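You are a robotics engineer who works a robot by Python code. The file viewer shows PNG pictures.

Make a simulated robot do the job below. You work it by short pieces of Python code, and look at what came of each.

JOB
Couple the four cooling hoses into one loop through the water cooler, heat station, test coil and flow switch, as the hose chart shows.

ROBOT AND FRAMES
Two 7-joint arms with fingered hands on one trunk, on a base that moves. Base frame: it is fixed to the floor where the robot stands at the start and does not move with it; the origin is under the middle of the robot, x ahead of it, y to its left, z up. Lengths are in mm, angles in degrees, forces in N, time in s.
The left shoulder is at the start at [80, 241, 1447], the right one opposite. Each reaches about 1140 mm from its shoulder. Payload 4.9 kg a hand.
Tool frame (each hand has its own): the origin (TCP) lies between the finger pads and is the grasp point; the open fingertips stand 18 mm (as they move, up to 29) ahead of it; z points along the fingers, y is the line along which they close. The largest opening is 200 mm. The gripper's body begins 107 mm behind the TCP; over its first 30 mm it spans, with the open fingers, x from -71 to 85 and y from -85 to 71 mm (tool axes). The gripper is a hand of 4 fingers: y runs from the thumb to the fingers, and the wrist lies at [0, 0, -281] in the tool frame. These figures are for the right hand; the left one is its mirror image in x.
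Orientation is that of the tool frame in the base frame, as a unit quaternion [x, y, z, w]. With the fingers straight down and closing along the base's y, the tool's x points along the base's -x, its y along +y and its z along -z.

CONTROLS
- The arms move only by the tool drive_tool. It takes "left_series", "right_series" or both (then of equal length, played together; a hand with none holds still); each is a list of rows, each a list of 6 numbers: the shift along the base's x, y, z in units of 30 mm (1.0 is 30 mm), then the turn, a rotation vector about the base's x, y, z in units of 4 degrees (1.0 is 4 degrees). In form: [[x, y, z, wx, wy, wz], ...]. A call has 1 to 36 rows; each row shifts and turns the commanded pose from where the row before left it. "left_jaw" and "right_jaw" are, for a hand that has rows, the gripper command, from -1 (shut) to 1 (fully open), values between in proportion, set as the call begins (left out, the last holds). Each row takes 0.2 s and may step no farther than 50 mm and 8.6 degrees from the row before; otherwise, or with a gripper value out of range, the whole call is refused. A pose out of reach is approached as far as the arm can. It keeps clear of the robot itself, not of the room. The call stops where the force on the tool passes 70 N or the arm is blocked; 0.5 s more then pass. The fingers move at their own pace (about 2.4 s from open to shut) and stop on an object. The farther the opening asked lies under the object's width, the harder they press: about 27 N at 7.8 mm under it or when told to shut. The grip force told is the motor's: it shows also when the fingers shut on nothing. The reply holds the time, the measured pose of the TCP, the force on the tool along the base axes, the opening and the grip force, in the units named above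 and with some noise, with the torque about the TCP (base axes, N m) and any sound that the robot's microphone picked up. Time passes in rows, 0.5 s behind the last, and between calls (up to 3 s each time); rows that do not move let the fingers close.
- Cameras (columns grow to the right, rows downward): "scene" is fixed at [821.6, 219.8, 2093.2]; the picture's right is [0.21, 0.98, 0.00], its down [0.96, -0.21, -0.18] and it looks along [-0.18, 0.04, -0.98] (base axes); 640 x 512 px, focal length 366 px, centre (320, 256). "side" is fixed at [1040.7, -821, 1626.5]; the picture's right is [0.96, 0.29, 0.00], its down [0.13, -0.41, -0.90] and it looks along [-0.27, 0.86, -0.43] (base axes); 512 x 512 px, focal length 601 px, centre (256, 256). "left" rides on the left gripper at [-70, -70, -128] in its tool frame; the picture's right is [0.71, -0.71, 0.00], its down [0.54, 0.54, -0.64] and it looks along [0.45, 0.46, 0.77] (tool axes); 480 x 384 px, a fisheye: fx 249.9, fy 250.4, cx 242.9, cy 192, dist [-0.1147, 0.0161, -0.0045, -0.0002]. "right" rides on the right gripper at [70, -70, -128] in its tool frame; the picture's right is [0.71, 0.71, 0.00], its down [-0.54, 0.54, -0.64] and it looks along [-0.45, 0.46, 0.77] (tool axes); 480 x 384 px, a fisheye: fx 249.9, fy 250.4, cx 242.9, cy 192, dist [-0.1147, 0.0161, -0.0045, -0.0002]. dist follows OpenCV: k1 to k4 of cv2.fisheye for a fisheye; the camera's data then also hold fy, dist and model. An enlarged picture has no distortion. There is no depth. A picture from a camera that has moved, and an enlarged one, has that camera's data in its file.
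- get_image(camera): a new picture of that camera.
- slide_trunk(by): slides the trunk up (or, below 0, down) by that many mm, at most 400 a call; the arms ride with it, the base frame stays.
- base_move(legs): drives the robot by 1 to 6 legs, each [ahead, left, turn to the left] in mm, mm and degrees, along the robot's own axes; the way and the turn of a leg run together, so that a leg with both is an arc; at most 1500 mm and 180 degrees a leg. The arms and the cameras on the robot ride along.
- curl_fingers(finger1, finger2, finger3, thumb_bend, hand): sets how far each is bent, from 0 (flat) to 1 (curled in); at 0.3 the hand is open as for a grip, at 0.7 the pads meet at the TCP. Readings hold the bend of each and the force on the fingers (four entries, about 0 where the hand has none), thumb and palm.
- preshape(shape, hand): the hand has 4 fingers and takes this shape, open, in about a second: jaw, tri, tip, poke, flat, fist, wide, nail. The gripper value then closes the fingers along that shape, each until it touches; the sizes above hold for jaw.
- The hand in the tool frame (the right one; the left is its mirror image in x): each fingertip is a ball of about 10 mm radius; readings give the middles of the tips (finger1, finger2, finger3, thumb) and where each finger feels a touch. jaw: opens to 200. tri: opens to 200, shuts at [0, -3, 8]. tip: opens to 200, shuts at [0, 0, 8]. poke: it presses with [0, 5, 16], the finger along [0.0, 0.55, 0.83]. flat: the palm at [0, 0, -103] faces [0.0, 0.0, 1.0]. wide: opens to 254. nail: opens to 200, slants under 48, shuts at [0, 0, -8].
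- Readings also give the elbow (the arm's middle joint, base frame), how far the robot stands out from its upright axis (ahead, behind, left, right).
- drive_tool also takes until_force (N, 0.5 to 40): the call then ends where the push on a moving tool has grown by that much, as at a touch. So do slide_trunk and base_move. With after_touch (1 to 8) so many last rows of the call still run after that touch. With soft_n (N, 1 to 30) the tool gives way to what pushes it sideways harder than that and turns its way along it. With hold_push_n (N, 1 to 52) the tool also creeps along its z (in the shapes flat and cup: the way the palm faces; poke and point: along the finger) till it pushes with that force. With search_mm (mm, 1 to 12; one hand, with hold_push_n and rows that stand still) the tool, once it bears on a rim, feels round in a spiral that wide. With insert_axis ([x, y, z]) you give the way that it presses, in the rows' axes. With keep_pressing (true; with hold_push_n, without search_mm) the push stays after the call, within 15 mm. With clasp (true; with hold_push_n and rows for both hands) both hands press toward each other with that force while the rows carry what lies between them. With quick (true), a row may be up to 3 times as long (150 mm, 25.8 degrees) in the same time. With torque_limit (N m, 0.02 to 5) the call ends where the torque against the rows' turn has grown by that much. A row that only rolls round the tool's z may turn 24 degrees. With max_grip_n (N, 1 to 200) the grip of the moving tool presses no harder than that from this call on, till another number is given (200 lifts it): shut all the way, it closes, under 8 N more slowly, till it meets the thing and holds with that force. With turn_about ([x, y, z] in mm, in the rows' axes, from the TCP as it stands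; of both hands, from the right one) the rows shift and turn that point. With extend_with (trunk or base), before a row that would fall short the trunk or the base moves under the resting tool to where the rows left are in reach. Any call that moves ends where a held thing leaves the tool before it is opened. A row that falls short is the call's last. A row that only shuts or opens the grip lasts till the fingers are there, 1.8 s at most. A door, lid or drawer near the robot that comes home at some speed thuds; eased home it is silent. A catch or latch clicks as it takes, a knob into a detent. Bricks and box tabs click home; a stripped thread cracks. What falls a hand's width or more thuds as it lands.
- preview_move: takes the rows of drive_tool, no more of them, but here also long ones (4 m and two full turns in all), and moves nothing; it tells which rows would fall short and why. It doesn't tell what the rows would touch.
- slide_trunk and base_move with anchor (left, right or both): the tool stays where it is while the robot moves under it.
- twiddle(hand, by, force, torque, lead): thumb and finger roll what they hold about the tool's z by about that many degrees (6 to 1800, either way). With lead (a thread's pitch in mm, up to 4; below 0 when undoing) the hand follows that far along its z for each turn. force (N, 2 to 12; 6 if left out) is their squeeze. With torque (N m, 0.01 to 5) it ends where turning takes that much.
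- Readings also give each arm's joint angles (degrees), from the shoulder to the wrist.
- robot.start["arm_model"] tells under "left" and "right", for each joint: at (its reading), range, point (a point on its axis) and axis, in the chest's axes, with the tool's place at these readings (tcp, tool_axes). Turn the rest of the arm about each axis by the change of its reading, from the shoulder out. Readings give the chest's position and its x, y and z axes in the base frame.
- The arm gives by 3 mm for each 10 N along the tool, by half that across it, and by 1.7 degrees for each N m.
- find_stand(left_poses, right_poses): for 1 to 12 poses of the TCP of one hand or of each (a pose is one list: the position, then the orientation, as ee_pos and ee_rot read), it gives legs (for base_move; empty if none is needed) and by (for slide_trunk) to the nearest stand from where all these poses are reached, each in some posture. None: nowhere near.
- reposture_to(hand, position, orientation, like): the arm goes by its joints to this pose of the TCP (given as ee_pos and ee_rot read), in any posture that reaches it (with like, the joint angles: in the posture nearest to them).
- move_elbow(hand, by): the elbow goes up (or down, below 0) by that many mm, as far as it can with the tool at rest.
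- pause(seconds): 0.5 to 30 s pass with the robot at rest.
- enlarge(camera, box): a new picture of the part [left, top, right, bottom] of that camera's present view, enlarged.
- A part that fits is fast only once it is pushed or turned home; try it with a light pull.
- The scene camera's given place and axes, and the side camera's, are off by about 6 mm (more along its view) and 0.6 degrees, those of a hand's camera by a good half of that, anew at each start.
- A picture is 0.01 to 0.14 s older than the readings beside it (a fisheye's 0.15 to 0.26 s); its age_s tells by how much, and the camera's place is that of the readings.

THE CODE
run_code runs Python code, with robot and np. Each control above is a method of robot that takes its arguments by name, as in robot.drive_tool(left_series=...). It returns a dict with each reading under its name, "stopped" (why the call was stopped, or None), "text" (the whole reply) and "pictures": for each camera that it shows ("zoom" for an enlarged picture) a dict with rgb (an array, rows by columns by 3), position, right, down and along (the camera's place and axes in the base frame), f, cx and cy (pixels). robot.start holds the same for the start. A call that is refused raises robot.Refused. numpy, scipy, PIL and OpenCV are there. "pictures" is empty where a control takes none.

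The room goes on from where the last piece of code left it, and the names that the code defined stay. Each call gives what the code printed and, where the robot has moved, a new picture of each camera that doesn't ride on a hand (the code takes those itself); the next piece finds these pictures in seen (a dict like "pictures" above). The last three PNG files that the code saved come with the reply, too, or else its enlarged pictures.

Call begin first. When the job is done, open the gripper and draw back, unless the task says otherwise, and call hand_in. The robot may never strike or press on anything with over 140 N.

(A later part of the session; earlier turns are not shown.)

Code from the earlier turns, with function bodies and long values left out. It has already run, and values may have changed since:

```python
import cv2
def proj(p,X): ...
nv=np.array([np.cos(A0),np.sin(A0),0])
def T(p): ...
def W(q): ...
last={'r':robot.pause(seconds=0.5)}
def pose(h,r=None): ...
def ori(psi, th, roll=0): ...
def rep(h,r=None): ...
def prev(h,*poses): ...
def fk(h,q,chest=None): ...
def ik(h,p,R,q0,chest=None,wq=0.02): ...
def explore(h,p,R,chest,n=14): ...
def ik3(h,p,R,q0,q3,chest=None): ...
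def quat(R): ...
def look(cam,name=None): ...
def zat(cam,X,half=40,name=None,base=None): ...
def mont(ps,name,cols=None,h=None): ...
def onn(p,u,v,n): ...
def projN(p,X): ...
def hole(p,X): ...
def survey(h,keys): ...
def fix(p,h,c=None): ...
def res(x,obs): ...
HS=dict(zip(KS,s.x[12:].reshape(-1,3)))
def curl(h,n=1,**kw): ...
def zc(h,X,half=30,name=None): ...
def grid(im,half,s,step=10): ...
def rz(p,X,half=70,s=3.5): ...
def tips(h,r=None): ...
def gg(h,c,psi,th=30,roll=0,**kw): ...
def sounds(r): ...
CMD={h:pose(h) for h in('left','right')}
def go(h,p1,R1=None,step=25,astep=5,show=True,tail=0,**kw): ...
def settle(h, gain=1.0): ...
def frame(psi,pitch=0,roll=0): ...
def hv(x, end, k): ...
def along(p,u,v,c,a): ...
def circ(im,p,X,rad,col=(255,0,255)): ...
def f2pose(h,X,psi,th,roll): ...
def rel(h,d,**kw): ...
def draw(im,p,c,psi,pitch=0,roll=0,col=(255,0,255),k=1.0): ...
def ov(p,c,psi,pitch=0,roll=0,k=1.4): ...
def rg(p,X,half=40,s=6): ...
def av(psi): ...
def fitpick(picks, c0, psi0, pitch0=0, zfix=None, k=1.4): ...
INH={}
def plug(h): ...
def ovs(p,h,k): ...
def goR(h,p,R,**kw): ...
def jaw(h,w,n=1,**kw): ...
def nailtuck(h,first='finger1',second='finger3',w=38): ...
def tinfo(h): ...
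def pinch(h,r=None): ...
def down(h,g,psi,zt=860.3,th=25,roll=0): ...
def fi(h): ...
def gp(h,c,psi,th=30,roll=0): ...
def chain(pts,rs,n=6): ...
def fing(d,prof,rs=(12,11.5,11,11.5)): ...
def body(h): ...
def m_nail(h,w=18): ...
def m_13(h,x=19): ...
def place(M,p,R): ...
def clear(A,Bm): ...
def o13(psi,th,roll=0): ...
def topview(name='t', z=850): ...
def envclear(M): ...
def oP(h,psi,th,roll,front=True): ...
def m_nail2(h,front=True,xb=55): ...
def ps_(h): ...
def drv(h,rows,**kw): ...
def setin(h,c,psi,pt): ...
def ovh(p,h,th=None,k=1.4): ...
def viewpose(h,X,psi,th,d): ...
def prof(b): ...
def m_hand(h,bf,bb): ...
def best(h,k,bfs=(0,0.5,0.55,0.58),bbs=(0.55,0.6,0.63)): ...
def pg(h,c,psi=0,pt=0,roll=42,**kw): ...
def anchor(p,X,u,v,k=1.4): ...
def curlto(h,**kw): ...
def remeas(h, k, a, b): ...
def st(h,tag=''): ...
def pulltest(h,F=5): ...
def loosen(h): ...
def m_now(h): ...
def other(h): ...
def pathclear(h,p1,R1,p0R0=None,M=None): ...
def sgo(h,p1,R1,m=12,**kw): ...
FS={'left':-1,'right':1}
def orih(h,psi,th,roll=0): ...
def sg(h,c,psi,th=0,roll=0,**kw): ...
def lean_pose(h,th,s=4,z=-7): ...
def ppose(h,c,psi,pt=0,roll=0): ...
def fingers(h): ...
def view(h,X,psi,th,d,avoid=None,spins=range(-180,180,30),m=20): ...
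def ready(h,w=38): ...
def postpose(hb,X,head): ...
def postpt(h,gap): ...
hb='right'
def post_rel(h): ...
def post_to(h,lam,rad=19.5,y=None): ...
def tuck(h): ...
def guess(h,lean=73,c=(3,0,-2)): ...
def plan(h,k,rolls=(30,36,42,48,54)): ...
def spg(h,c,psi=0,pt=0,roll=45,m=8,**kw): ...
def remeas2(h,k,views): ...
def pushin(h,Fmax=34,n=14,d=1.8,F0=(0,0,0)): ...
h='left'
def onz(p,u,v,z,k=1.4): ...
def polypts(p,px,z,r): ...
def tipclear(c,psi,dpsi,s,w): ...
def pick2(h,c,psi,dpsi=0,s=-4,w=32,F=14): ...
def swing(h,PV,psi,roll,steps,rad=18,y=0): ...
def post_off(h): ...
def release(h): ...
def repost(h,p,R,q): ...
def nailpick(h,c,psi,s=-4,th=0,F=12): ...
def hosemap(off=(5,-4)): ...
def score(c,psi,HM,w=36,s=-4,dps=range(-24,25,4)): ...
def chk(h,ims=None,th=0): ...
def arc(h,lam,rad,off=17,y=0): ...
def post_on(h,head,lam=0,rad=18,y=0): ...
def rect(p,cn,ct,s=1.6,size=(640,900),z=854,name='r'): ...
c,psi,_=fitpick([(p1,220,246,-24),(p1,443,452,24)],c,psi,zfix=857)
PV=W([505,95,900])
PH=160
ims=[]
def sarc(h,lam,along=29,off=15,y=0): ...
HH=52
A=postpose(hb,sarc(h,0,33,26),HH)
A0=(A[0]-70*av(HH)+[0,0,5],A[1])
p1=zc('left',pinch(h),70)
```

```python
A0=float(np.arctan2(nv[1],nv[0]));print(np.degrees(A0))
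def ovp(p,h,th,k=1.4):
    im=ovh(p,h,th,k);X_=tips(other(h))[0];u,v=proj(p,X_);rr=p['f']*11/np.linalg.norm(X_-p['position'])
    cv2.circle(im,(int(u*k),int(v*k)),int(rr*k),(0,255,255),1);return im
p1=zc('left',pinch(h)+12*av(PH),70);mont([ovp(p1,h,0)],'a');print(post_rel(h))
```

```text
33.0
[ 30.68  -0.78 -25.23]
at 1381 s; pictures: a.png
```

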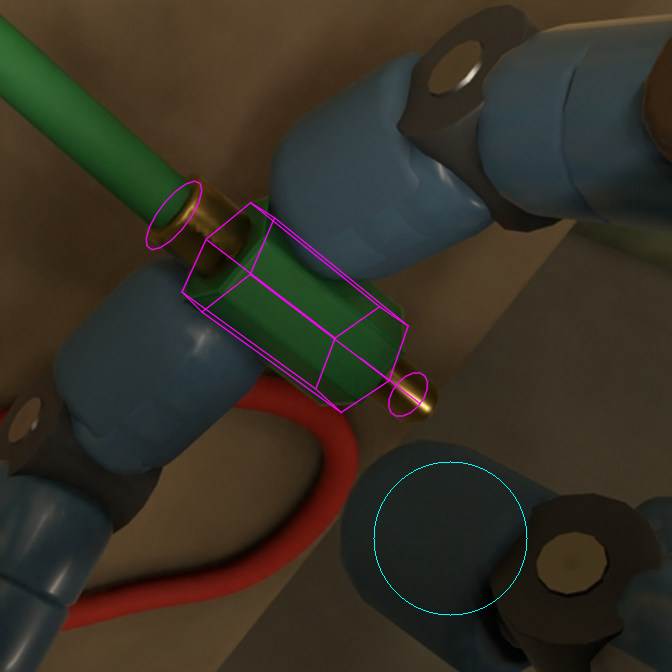

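```python
def spost(h,lam,along=29,off=15,y=0,step=1.5):
    hb=other(h);d=sarc(h,lam,along,off,y)-tips(hb)[0]
    r=go(hb,CMD[hb][0]+d,CMD[hb][1],step=step,tail=2,show=False);p,R=pose(h)
    print(lam,'post',post_rel(h),'F on plug (tool)',(-R.T@np.array(r[hb+'_mean force'])).round(1));ps_(h)
ims=[]
for lam in (0,10,20):
    spost(h,lam,30,16,-1);ims.append(ovp(zc('left',pinch(h)+8*av(PH),60),h,lam,k=1))
    if np.linalg.norm(last['r'][hb+'_mean force'])>6:break
mont(ims,'a')
```

```text
0 post [ 28.91  -0.45 -17.33] F on plug (tool) [ 0.1  0.1 -0.2]
left tips [-0.1, 13.8, -10.8] [0.6, -16.3, -7.8] F [0.0, 12.4, 0.1, 0.0, 12.5, 0.1] w 14.8 touch [None, [-0.8, 7.3, -11.0], None, [-0.1, -9.5, -7.5]] ext [-0.13 -0.18 -0.94]
10 post [ 33.33   0.97 -12.69] F on plug (tool) [ 0.2 -0.3  1.4]
left tips [-0.1, 13.8, -10.8] [0.6, -16.3, -7.8] F [0.0, 12.5, 0.0, 0.0, 12.0, 0.1] w 14.7 touch [None, [-0.4, 6.8, -10.8], None, [0.1, -8.8, -7.7]] ext [-0.05  0.2  -1.43]
20 post [35.99 -1.53 -5.95] F on plug (tool) [-0.8 -0.5  3.2]
left tips [-0.1, 13.8, -10.8] [0.6, -16.3, -7.8] F [0.0, 11.5, 0.0, 0.0, 12.0, 0.1] w 14.2 touch [None, [0.0, 7.2, -10.7], None, [-0.1, -9.1, -8.5]] ext [ 0.71 -0.87 -2.88]
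at 1388 s; pictures: scene, side, a.png
```

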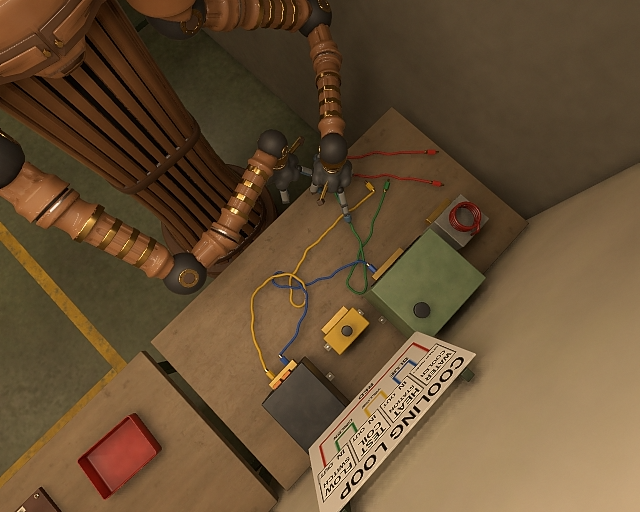

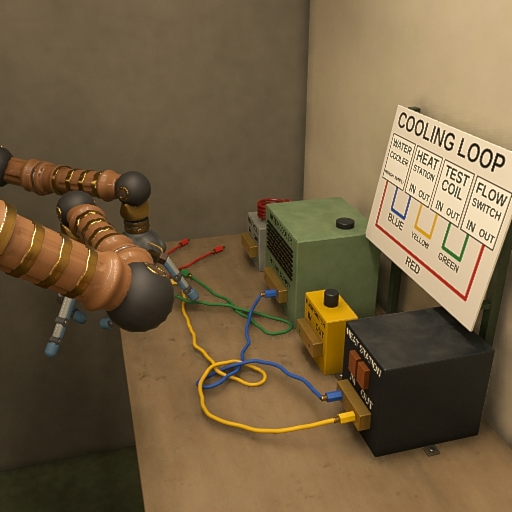

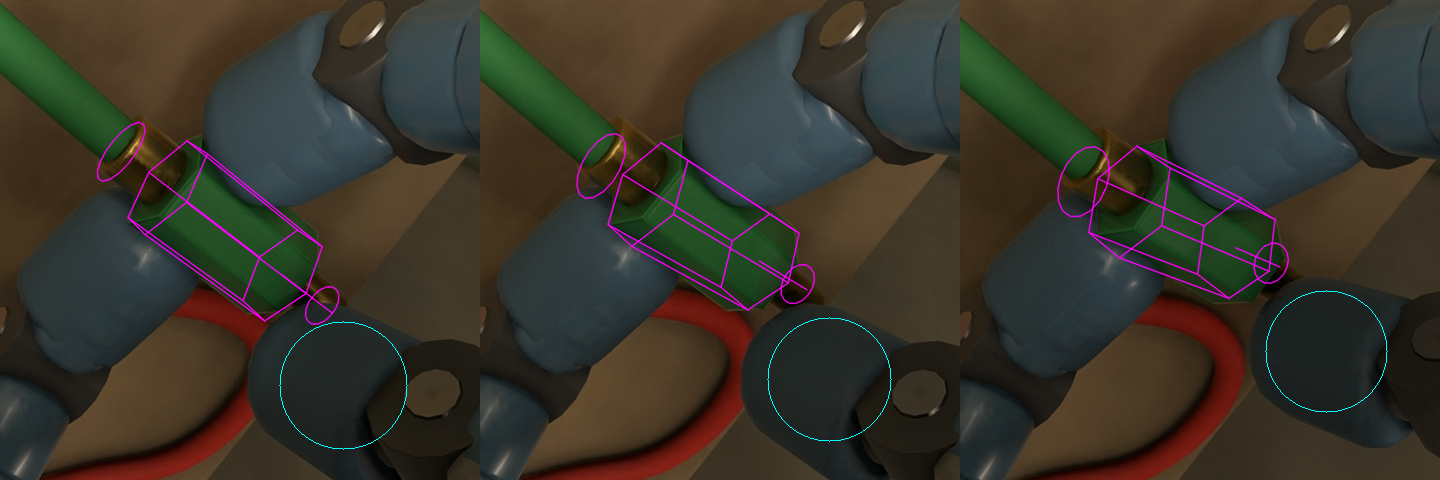

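```python
def sswing(h,lams,along=28,off=16,y=-1,Fm=7):
    hb=other(h);ims=[]
    for lam in lams:
        spost(h,lam,along,off,y);ims.append(ovp(zc(h,pinch(h)+8*FS[h]*pose(h)[1][:,0],60),h,lam-7,k=1))
        tc=last['r'][h+'_touch'];F=np.linalg.norm(last['r'][hb+'_mean force'])
        if F>Fm or not tc or not tc[1] or not tc[3] or (tc[1][2]+tc[3][2])/2>-4:print('check');break
    mont(ims,'a')
sswing(h,(28,37))
```

```text
28 post [28.62  7.15 -7.93] F on plug (tool) [-0.6 -0.7  1.4]
left tips [-0.1, 13.8, -10.8] [0.6, -16.3, -7.8] F [0.1, 11.8, 0.1, 0.0, 12.8, 0.0] w 14.2 touch [None, [0.3, 7.3, -10.8], None, [-0.3, -9.2, -7.4]] ext [ 0.54 -0.96 -1.88]
37 post [31.42 -1.49  2.03] F on plug (tool) [-0.4 -1.9  3.5]
left tips [0.9, 13.8, -11.0] [0.6, -16.3, -7.8] F [0.0, 11.0, 0.0, 0.0, 12.4, 0.1] w 14.3 touch [None, [1.1, 6.4, -9.5], None, [-0.7, -8.9, -7.9]] ext [ 0.69 -2.1  -3.71]
at 1394 s; pictures: scene, side, a.png
```

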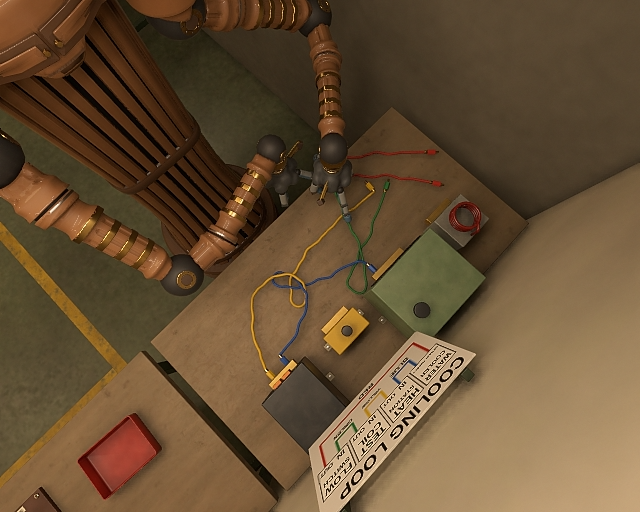

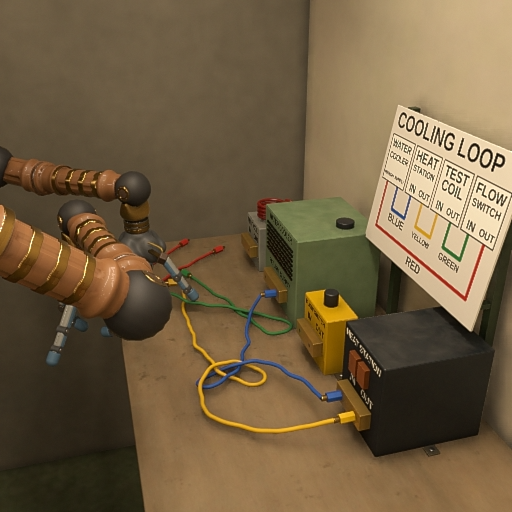

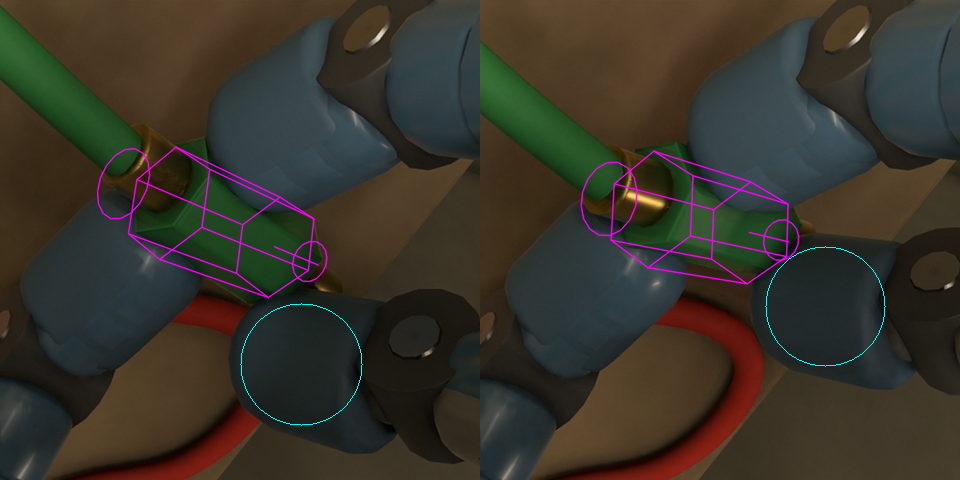

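```python
PT={'t':sarc(h,37,28,16,-1)}
def spost(h,lam,along=29,off=15,y=0,step=1.5,gain=0.4):
    hb=other(h);tg=sarc(h,lam,along,off,y);d=tg-PT['t']+gain*(PT['t']-tips(hb)[0]);PT['t']=tg
    r=go(hb,CMD[hb][0]+d,CMD[hb][1],step=step,tail=2,show=False);p,R=pose(h)
    print(lam,'post',post_rel(h),'F on plug (tool)',(-R.T@np.array(r[hb+'_mean force'])).round(1),'q7',r[hb+'_joint angles'][6]);ps_(h)
sswing(h,(46,55),y=-3)
```

```text
46 post [33.67 -5.54  8.39] F on plug (tool) [-0.8  0.9  2.8] q7 143.9
left tips [-2.6, 14.6, -9.9] [0.6, -16.3, -7.8] F [0.0, 12.2, 0.1, 0.0, 11.2, 0.0] w 13.7 touch [None, [-0.1, 8.0, -8.7], None, [-1.3, -8.2, -7.5]] ext [ 1.09  0.5  -3.2 ]
55 post [31.53 -4.91 10.49] F on plug (tool) [-1.6  1.5  4.6] q7 143.6
left tips [-1.7, 15.0, -8.8] [0.6, -16.3, -7.8] F [0.0, 12.2, 0.1, 0.0, 10.4, 0.0] w 13.6 touch [None, [0.2, 8.3, -6.9], None, [-0.4, -8.7, -8.5]] ext [ 2.22  0.83 -4.45]
at 1398 s; pictures: scene, side, a.png
```

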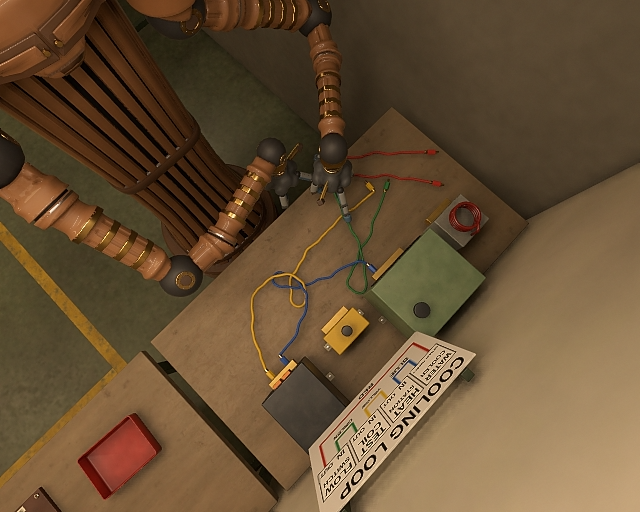

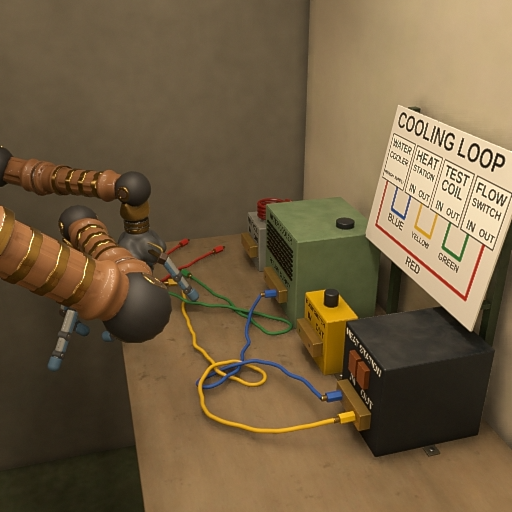

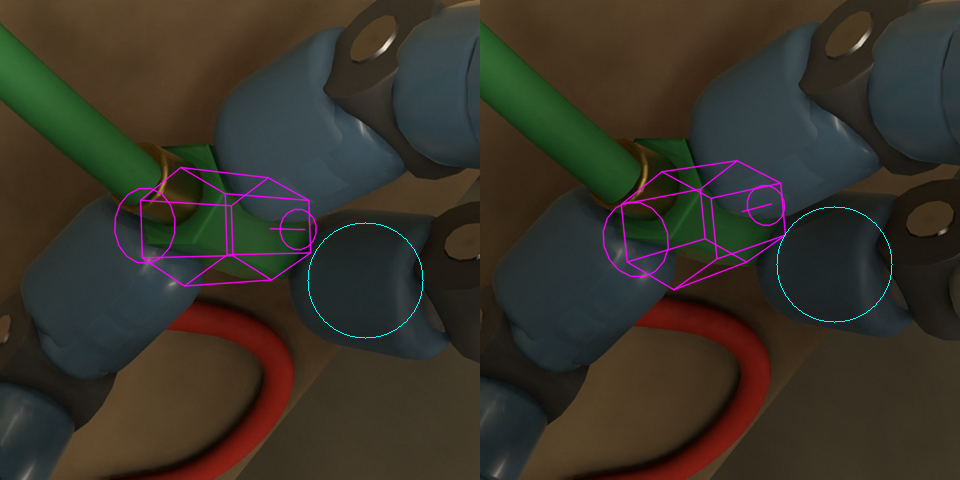

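```python
sswing(h,(60,),along=23,y=-2)
```

```text
60 post [29.83 -4.64 15.56] F on plug (tool) [-4.   1.6  2.8] q7 142.3
left tips [-4.1, 14.9, -8.4] [-0.1, -14.7, -8.9] F [0.0, 13.2, 0.0, 0.0, 10.6, 0.1] w 13.5 touch [None, [-1.1, 7.7, -5.8], None, [-0.7, -8.8, -8.7]] ext [ 4.11  0.06 -3.09]
at 1403 s; pictures: scene, side, a.png
```

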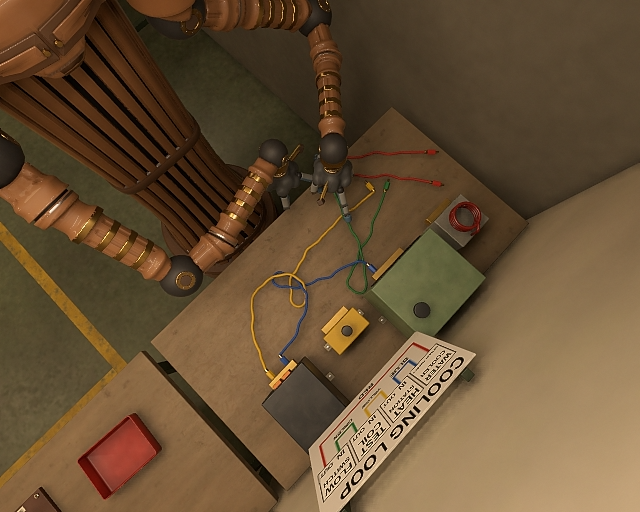

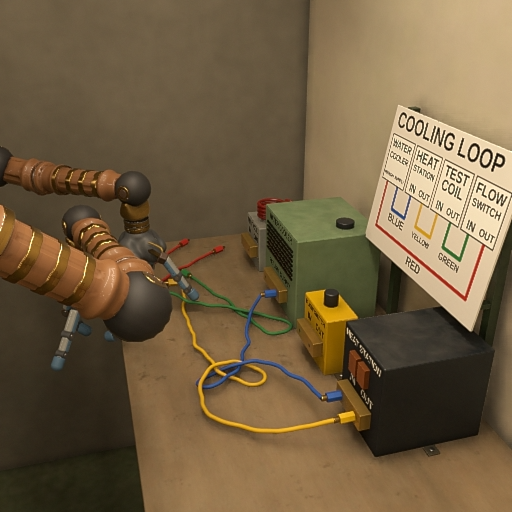

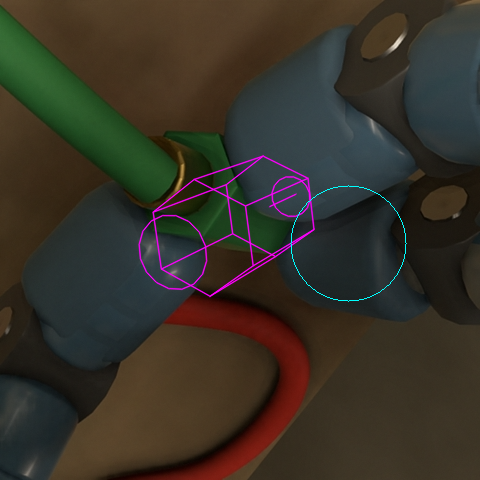

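```python
pz=zc('left',pinch(h)+10*av(PH),36)
p,R=pose(h)
go(hb,CMD[hb][0]+R@np.array([14.,0,-10]),CMD[hb][1],step=5,show=False)
go(hb,CMD[hb][0]-90*av(HH)+[0,0,25],CMD[hb][1],step=12,show=False);ps_(h)
view('right',pinch(h),PH-100,62,300,m=8)
p1=zc('left',pinch(h),50);p2=zc('right',pinch(h),34)
mont([ovh(p1,h,40),ovh(p2,h,40),cv2.resize(pz['rgb'],(672,672))],'a')
```

```text
left tips [-0.7, 15.3, -9.3] [-0.1, -14.7, -8.9] F [0.0, 12.8, 0.1, 0.0, 12.8, 0.0] w 13.7 touch [None, [-0.8, 7.6, -9.2], None, [-0.2, -8.3, -8.9]] ext [-0.03  0.5  -1.  ]
view spin 120
right t 1413.9 pinch [465.49 -53.88 988.98] err [ 2.08 -2.14  2.01] 0.2 F [0.63 0.42 0.1 ] elb [ 537. -576. 1309.] q [  14.   76. -135.  127.  -22.  -60.  133.]
at 1414 s; pictures: scene, side
```

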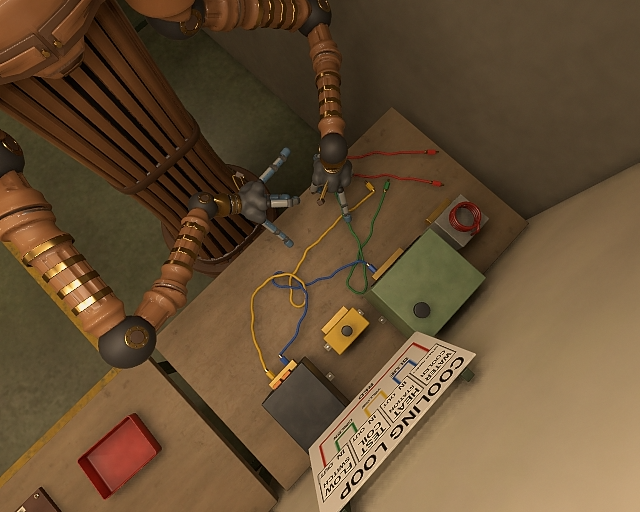

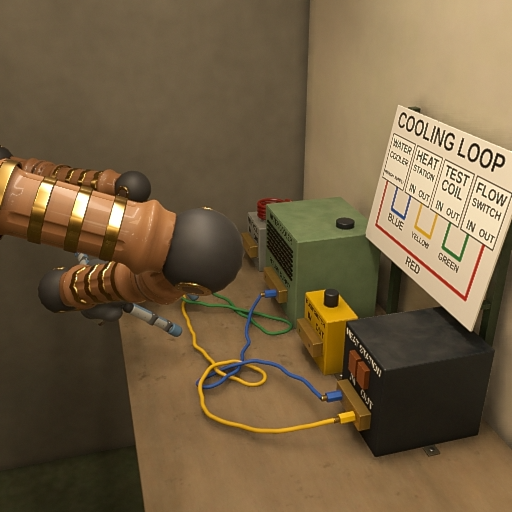

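```python
mont([ovh(p1,h,40),ovh(p2,h,40)],'a');mont([pz],'b')
```

```text
at 1414 s; pictures: a.png, b.png
```

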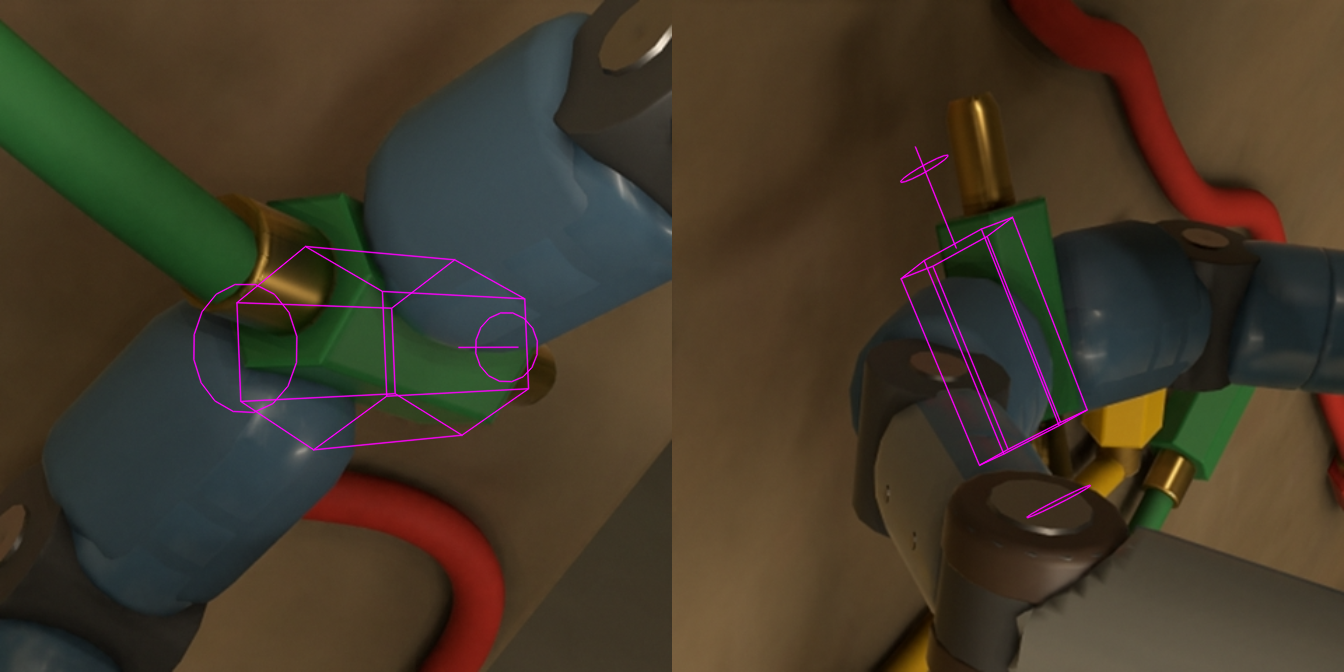

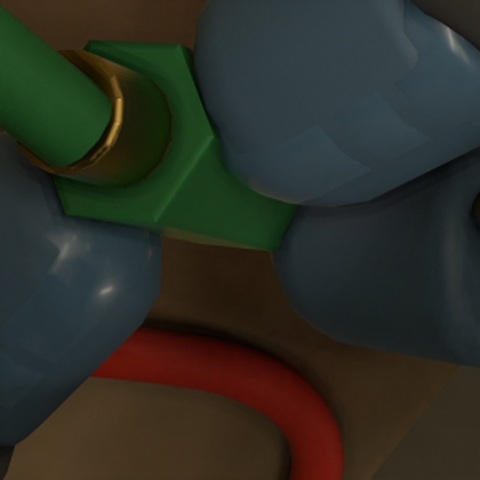

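```python
guess(h,30,(-7,0,-4))
c1,ps1,pt1=fitpick([(p1,222,255,-24),(p1,528,372,24),(p2,303,112,24),(p2,372,425,-14)],*plug(h));setin(h,c1,ps1,pt1);keep=INH[h]
M=m_hand(h,0,0.6)
for k in ('coilOUT','coilIN','flowIN','flowOUT','RET'):
    for fs in (1,-1):
        FS[h]=fs;M=np.array(body(h)+fing((0,1),[(57,-108),(73,-50),(42,-16),(17,-8)],(12,11.5,11,12.5))+fing((0,-1),[(57,-108),(73,-50),(42,-16),(17,-8)],(12,11.5,11,12.5))+fing((fs,0),prof(0),(12,11.5,11,12.5))+fing((-fs,0),prof(0.6),(12,11.5,11,12.5)))
        out=[]
        for lean in (25,32,40,50,60,70):
            l=np.radians(lean);guess(h,lean,(-5*np.cos(l),0,-8+5*np.sin(l)))
            def sc(ro):
                e=envclear(place(M,*ppose(h,HS[k]-12*nv,0,0,ro)));return min(x[1] for x in e if x[0][0]!='b')
            b=max(range(-75,76,3),key=sc);out.append((lean,b,sc(b)))
        print(k,fs,out)
FS[h]=1;INH[h]=keep
```

```text
fit [501.78  99.03 893.16] [159.27 -24.95] res 4.07
in hand [ 5.1   1.02 -3.57] [0.91 0.01 0.42] lean 24.8
coilOUT 1 [(25, 51, 2.9), (32, 48, 9.4), (40, 42, 16.0), (50, 39, 16.2), (60, 36, 12.6), (70, 36, 6.8)]
coilOUT -1 [(25, -51, 2.9), (32, -48, 9.4), (40, -42, 16.0), (50, -39, 16.2), (60, -36, 12.6), (70, -36, 6.8)]
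coilIN 1 [(25, -51, 1.9), (32, -51, 12.2), (40, -45, 17.6), (50, -36, 15.5), (60, -24, 8.5), (70, 45, 2.5)]
coilIN -1 [(25, 51, 1.9), (32, 51, 12.2), (40, 45, 17.6), (50, 42, 17.7), (60, 39, 14.2), (70, 39, 8.9)]
flowIN 1 [(25, -48, 6.2), (32, -45, 10.5), (40, -42, 15.3), (50, -36, 15.5), (60, -24, 8.5), (70, 39, 8.9)]
flowIN -1 [(25, 48, 6.2), (32, 45, 10.5), (40, 42, 15.3), (50, 36, 15.5), (60, 36, 12.0), (70, -39, 8.9)]
flowOUT 1 [(25, 54, 9.8), (32, 48, 12.9), (40, 45, 17.6), (50, 42, 17.7), (60, 39, 14.2), (70, 39, 8.9)]
flowOUT -1 [(25, -54, 6.3), (32, -48, 12.9), (40, -45, 17.6), (50, -42, 17.7), (60, -39, 14.2), (70, -39, 8.9)]
RET 1 [(25, -75, -12.5), (32, -72, -12.5), (40, -66, -8.2), (50, -54, -5.6), (60, -42, -11.1), (70, -21, -12.5)]
RET -1 [(25, -75, -12.5), (32, -75, -12.5), (40, 66, -8.2), (50, 57, -0.8), (60, 51, 1.1), (70, 48, 1.9)]
at 1414 s; pictures: none, as the robot has not moved
```

```python
def rp(h,x,y,z):
    p,R=pose(h);return pinch(h)+R@np.array([FS[h]*x,y,z])
rel(h,[0,0,10],step=5,show=False)
HH=60
Aa=postpose(hb,rp(h,62,1,20),HH);Ab=(Aa[0]-80*av(HH)+[0,0,30],Aa[1])
print(pathclear(hb,*Ab),pathclear(hb,*Aa,p0R0=Ab));prev(hb,Ab,Aa)
sgo(hb,*Ab,m=8);sgo(hb,*Aa,m=5,step=10,tail=1);settle(hb,0.7);print(post_rel(h))
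r=go(hb,CMD[hb][0]+rp(h,40,1,20)-rp(h,62,1,20),CMD[hb][1],step=1.5,until_force=2,show=False)
p,R=pose(h);print('post',post_rel(h),'F on plug',(-R.T@np.array(r[hb+'_ft_force'])).round(1));ps_(h)
mont([ovp(zc(h,pinch(h)+10*av(PH),50),h,30)],'a')
```

```text
(('table', 41.6), np.float64(37.2)) (('table', 25.3), np.float64(24.9))
every row is in reach
right fingertips at the last pose, as now bent (base frame): [[310.0, 343.0, 887.0], [347.0, 200.0, 884.0], [326.0, 55.0, 888.0], [289.0, 197.0, 884.0]]
right t 1418.4 pinch [336.75 -76.03 915.4 ] err [1.38 0.42 0.78] 0.3 F [ 0.34 -0.22 -0.7 ] elb [ 483. -463. 1190.] q [   1.   56. -103.  115.   54.  -94.  147.]
right t 1420.5 pinch [376.11  -7.33 885.9 ] err [ 0.72 -0.21  1.28] 0.5 F [-0.44 -0.31  0.2 ] elb [ 481. -410. 1195.] q [ -8.  57. -98. 100.  56. -89. 140.]
settle [ 0.78 -0.49  1.28] -> [ 0.82 -1.35  0.38] 0.24
[60.59  0.02 19.93]
post [38.41  0.56 17.66] F on plug [-0.5 -0.1 -0.3]
left tips [-0.7, 15.3, -9.3] [-0.1, -14.7, -8.9] F [0.0, 12.9, 0.0, 0.0, 12.9, 0.1] w 13.7 touch [None, [0.0, 8.4, -9.8], None, [0.2, -8.2, -9.1]] ext [ 0.47 -0.19 -0.6 ]
at 1425 s; pictures: scene, side, a.png
```

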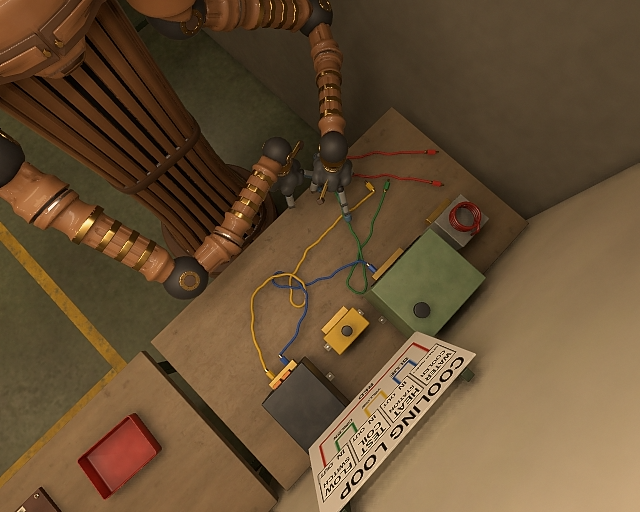

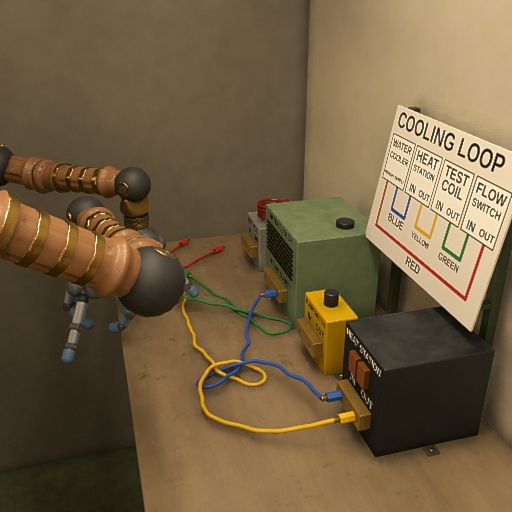

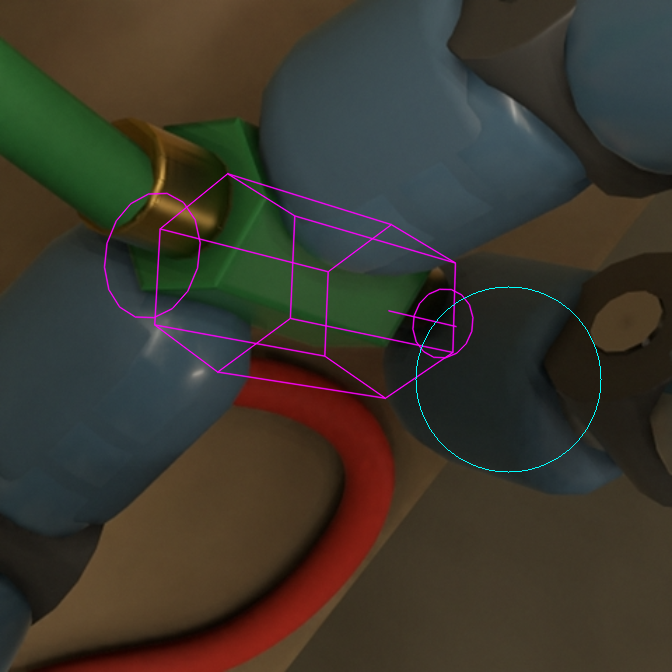

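```python
ims=[]
for d in ((-4,0,1),(-4,0,2.5),(-4,0,2.5)):
    p,R=pose(h);r=go(hb,CMD[hb][0]+R@np.array(d,float),CMD[hb][1],step=2,tail=2,show=False)
    print('post',post_rel(h),'F on plug',(-R.T@np.array(r[hb+'_mean force'])).round(1));ps_(h)
    ims.append(ovp(zc(h,pinch(h)+8*av(PH),50),h,40,k=1))
    if np.linalg.norm(r[hb+'_mean force'])>7:break
mont(ims,'a')
```

```text
post [37.4  -0.21 21.95] F on plug [-0.7  0.2  0. ]
left tips [-0.7, 15.3, -9.3] [-0.1, -14.7, -8.9] F [0.0, 12.9, 0.0, 0.0, 13.0, 0.1] w 13.7 touch [None, [-0.1, 8.2, -8.9], None, [0.2, -8.4, -9.4]] ext [ 0.73 -0.13 -0.16]
post [36.47  1.6  23.  ] F on plug [-3.6  1.2 -1.5]
left tips [-1.8, 14.7, -8.6] [-0.1, -14.7, -8.9] F [0.1, 14.8, 0.0, 0.0, 12.7, 0.1] w 14.2 touch [None, [-0.5, 7.8, -6.9], None, [-1.1, -7.7, -7.3]] ext [3.52 0.47 1.16]
post [34.81  7.42 23.72] F on plug [-5.8  2.3 -2.1]
left tips [-3.9, 16.5, -9.0] [0.5, -15.3, -10.6] F [0.0, 15.1, 0.1, 0.0, 12.2, 0.1] w 14.4 touch [None, [-1.0, 9.0, -5.5], None, [-1.0, -8.4, -6.9]] ext [ 5.66 -0.    2.12]
at 1429 s; pictures: scene, side, a.png
```

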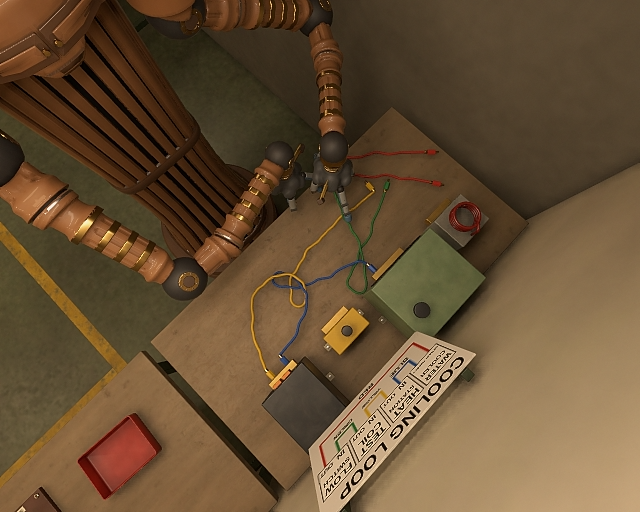

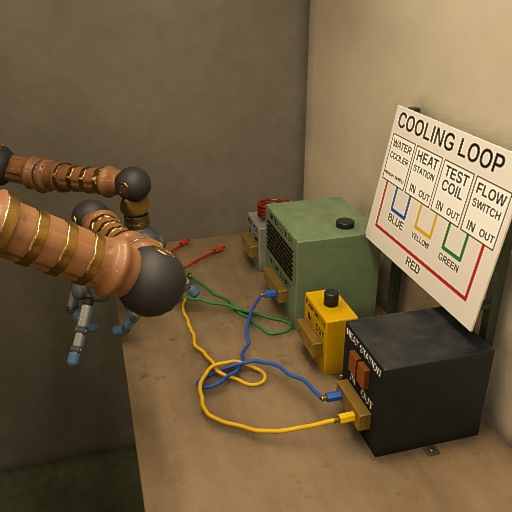

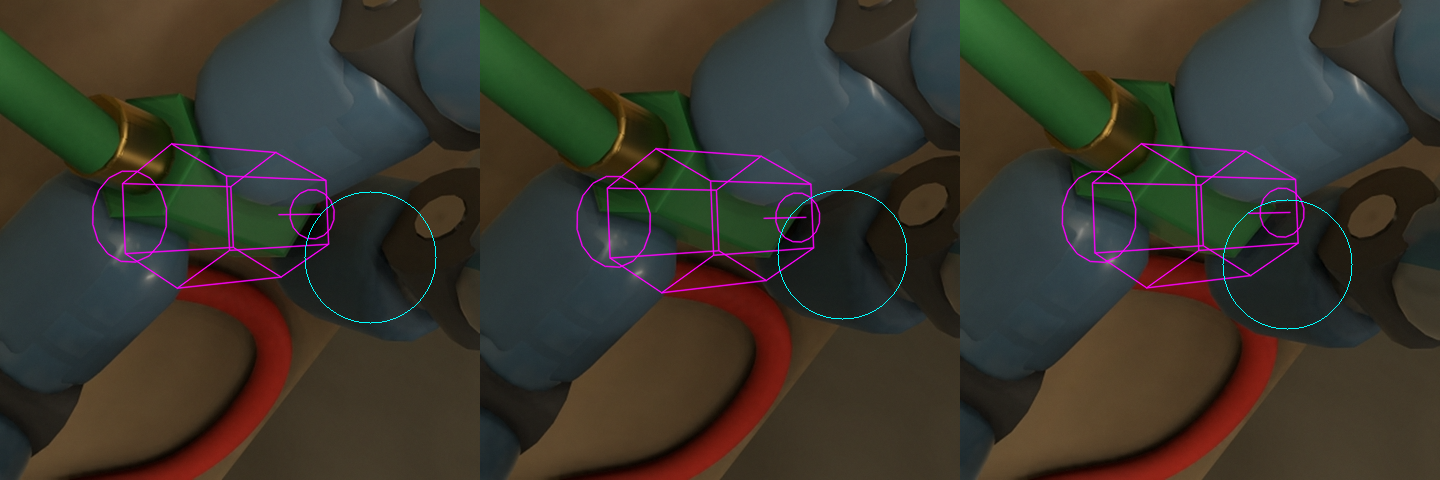

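```python
p,R=pose(h)
go(hb,CMD[hb][0]+R@np.array([22.,-4,-4]),CMD[hb][1],step=5,show=False)
go(hb,CMD[hb][0]-90*av(HH)+[0,0,35],CMD[hb][1],step=12,show=False)
drv(h,[[0]*6]*5,left_jaw=-1,max_grip_n=200);ps_(h)
view('right',pinch(h),PH-120,72,290,m=8)
def tipov(im,p,h,k=1.4):
    for X_ in tips(h)[[1,3]]:
        u,v=proj(p,X_);rr=p['f']*10/np.linalg.norm(X_-p['position']);cv2.circle(im,(int(u*k),int(v*k)),int(rr*k),(0,255,255),1)
    return im
p1=zc('left',pinch(h),50);p2=zc('right',pinch(h),30)
mont([tipov(ovh(p1,h,30),p1,h),tipov(ovh(p2,h,30),p2,h)],'a')
```

```text
left tips [-0.9, 15.6, -8.7] [0.4, -15.3, -9.0] F [0.1, 22.4, 0.0, 0.0, 22.6, 0.1] w 13.1 touch [None, [1.0, 8.1, -6.1], None, [-0.1, -7.7, -6.4]] ext [-0.15  0.31 -0.35]
view spin -120
  >> ['right hand out of reach, approached as far as the arm can: row 16 (row 16: joint 3, 7 at its end (1 is at the shoulder); short by 2.0 mm and 5.0 degrees)']
right t 1437.9 pinch [363.67 -28.01 925.18] err [ -7.51 -25.11  -1.01] 29.8 F [-0.41 -0.09 -0.8 ] elb [ 197. -614. 1020.] q [  66.   23. -147.  125.  -17.  -60.  173.]
Traceback (most recent call last):
  File "code177", line 5, in <module>
    view('right',pinch(h),PH-120,72,290,m=8)
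    ~~~~^^^^^^^^^^^^^^^^^^^^^^^^^^^^^^^^^^^^
  File "code79", line 44, in view
    c.sort(key=lambda x:x[0]);print('view spin',c[0][1]);return sgo(h,c[0][2],c[0][3])
                                                                ~~~^^^^^^^^^^^^^^^^^^^
  File "code79", line 20, in sgo
    if r['stopped'] or 'out of reach' in r['text']: raise RuntimeError('move ended early')
                                                    ^^^^^^^^^^^^^^^^^^^^^^^^^^^^^^^^^^^^^^
RuntimeError: move ended early
at 1438 s; pictures: scene, side
```

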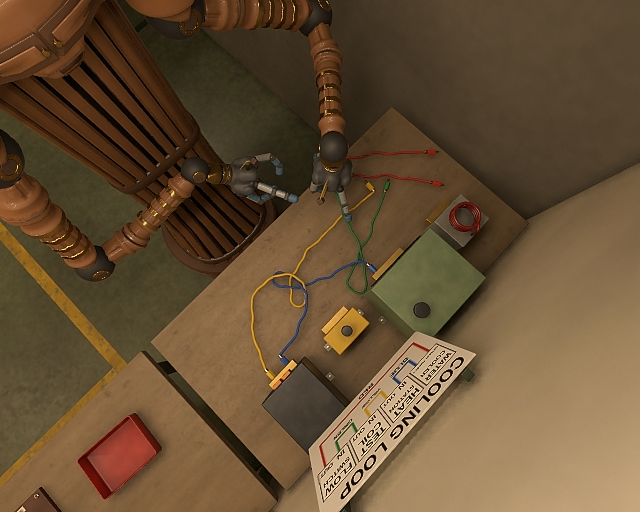

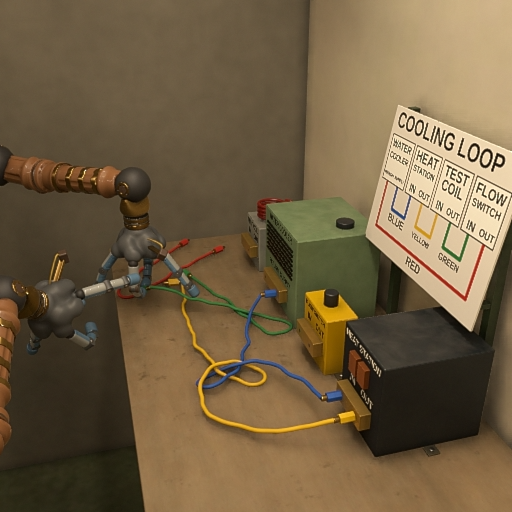

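```python
def tipov(im,p,h,k=1.4):
    for X_ in tips(h)[[1,3]]:
        u,v=proj(p,X_);rr=p['f']*10/np.linalg.norm(X_-p['position']);cv2.circle(im,(int(u*k),int(v*k)),int(rr*k),(0,255,255),1)
    return im
p1=zc('left',pinch(h),50);p2=zc('right',pinch(h),30);p3=zat('side',pinch(h),22)
mont([tipov(ovh(p1,h,30),p1,h),tipov(ovh(p2,h,30),p2,h)],'a');mont([p3],'b');ps_(h)
```

```text
left tips [-0.9, 15.6, -8.7] [0.4, -15.3, -9.0] F [0.0, 22.4, 0.1, 0.0, 22.4, 0.0] w 13.1 touch [None, [0.7, 9.0, -5.9], None, [0.0, -7.4, -6.2]] ext [ 0.1   0.53 -0.7 ]
at 1438 s; pictures: a.png, b.png
```

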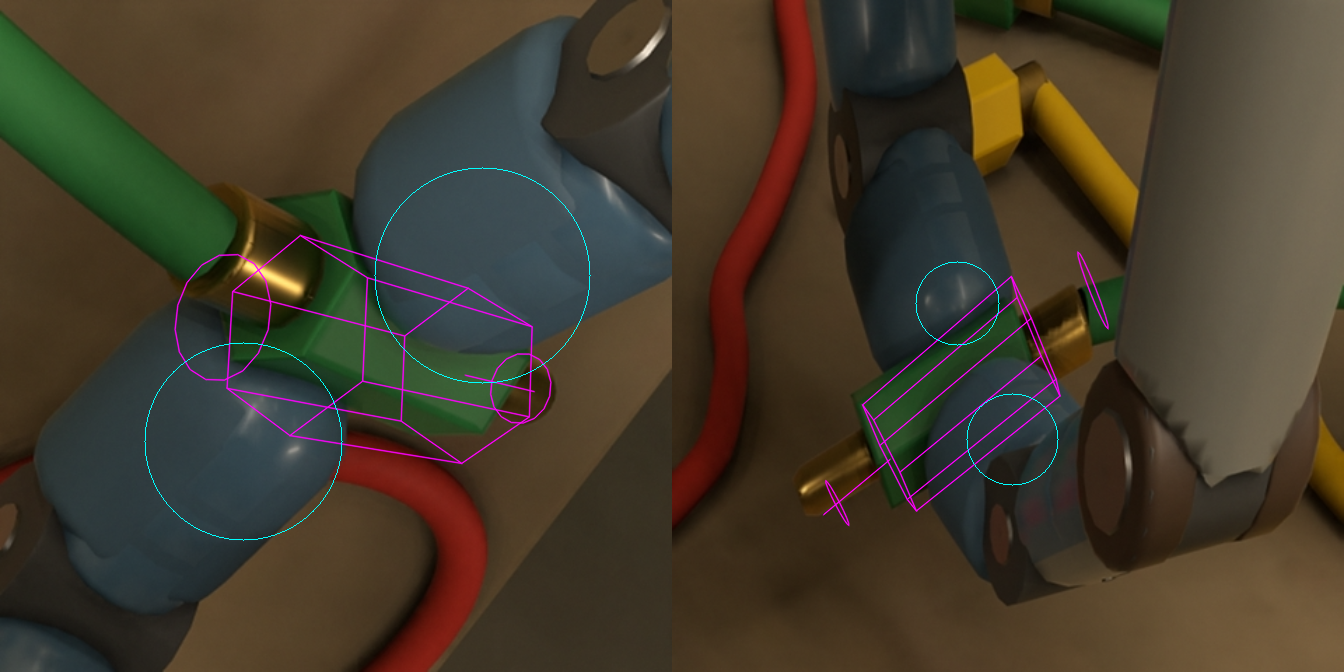

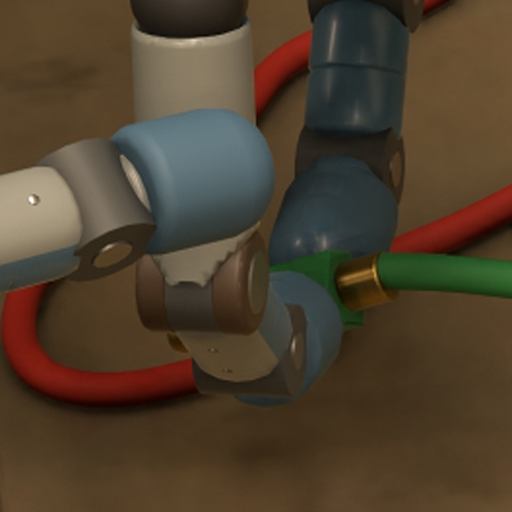

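```python
guess(h,25,(-4,0,-5))
q2=anchor(p2,pinch(h),(957+1012)/2-672-22,(303+440)/2+3)
c1,ps1,pt1=fitpick([(p1,210,240,-24),(p1,527,392,24),(q2,148,487,24),(q2,403,322,-24)],*plug(h));setin(h,c1,ps1,pt1)
mont([ovh(p1,h),ovh(q2,h)],'a')
```

```text
camera shift [ 2.83 -2.19  0.65]
fit [503.24  95.66 903.59] [159.63 -19.81] res 1.1
in hand [ 2.2  -0.81 -3.59] [0.94 0.   0.34] lean 19.9
at 1438 s; pictures: a.png
```

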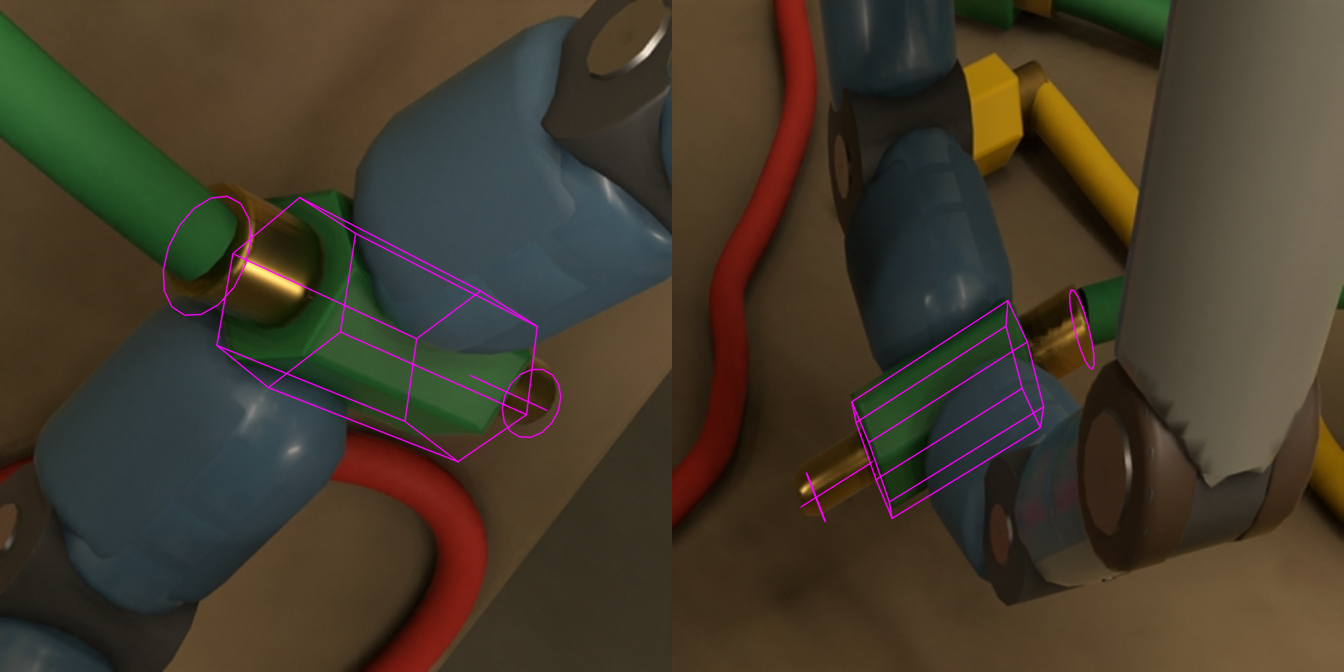

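```python
CMD[hb]=pose(hb)
sgo(hb,Ab[0]+W([10,-40,50]),Ab[1],m=8)
sg('right',W([540,-190,985]),98,0)
PV=W([515,70,952]);PH=170
prev(h,gp(h,PV,PH,0,75));print(pathclear(h,*gp(h,W([510,85,935]),165,0,25)),envclear(place(m_now(h),*gp(h,PV,PH,0,75))))
ims=[]
sg(h,W([510,85,935]),165,0,25,step=12,astep=6,m=5)
sg(h,PV,PH,0,75,step=12,astep=7,m=5);chk(h,ims,20)
ims.append(cv2.resize(look('left')['rgb'],(600,480)));mont(ims,'a')
```

```text
>> ['right hand out of reach, approached as far as the arm can: row 12 (row 12: joint 6 at its end (1 is at the shoulder); short by 5.0 mm and 3.0 degrees)']
right t 1440.9 pinch [348.62 -94.59 955.37] err [ 3.71 23.59 -9.02] 18.0 F [-0.04  0.86  0.  ] elb [ 128. -446.  997.] q [  51.   -3. -108.  127.    2. -115.   99.]
Traceback (most recent call last):
  File "code180", line 2, in <module>
    sgo(hb,Ab[0]+W([10,-40,50]),Ab[1],m=8)
    ~~~^^^^^^^^^^^^^^^^^^^^^^^^^^^^^^^^^^^
  File "code79", line 20, in sgo
    if r['stopped'] or 'out of reach' in r['text']: raise RuntimeError('move ended early')
                                                    ^^^^^^^^^^^^^^^^^^^^^^^^^^^^^^^^^^^^^^
RuntimeError: move ended early
at 1441 s; pictures: scene, side
```

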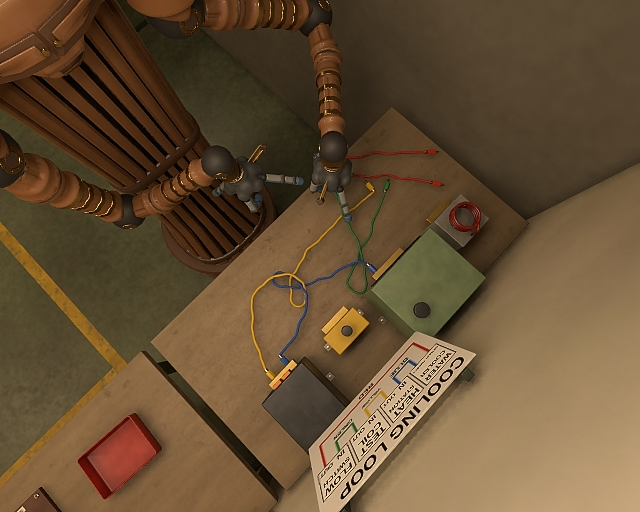

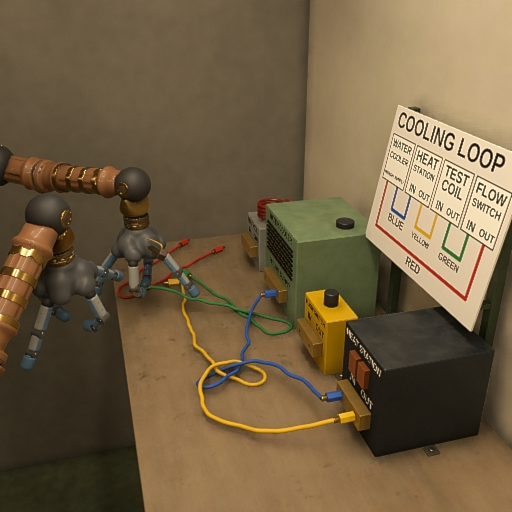

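```python
def jpath(h,p,R,seed):
    q0=np.array(last['r'][h+'_joint angles']);M=m_now(h);O=place(m_now(other(h)),*pose(other(h)));p0=pose(h)[0]
    q,e=ik(h,p,R,np.array(seed,float));dev=[];cl=[];oc=[]
    for s in np.linspace(0,1,15):
        a,b,pts=fk(h,q0+(q-q0)*s);dev.append(np.linalg.norm(a-(p0+(p-p0)*s)));P=place(M,a,b);cl.append(envclear(P)[0][1]);oc.append(clear(P,O))
    print(q.round(),round(e,2),T(fk(h,q)[2][3]).round(),'dev',round(max(dev)),'clear',min(cl),'other',round(min(oc)));return q
CMD[hb]=pose(hb)
pp,RR=gp('right',W([480,-260,1020]),85,0)
q=jpath(hb,pp,RR,[45,55,-100,125,55,-105,95])
```

```text
[  32.   56.  -94.  127.   60. -107.   96.] 0.0 [ 448. -661. 1192.] dev 58 clear 70.6 other 32
at 1441 s; pictures: none, as the robot has not moved
```

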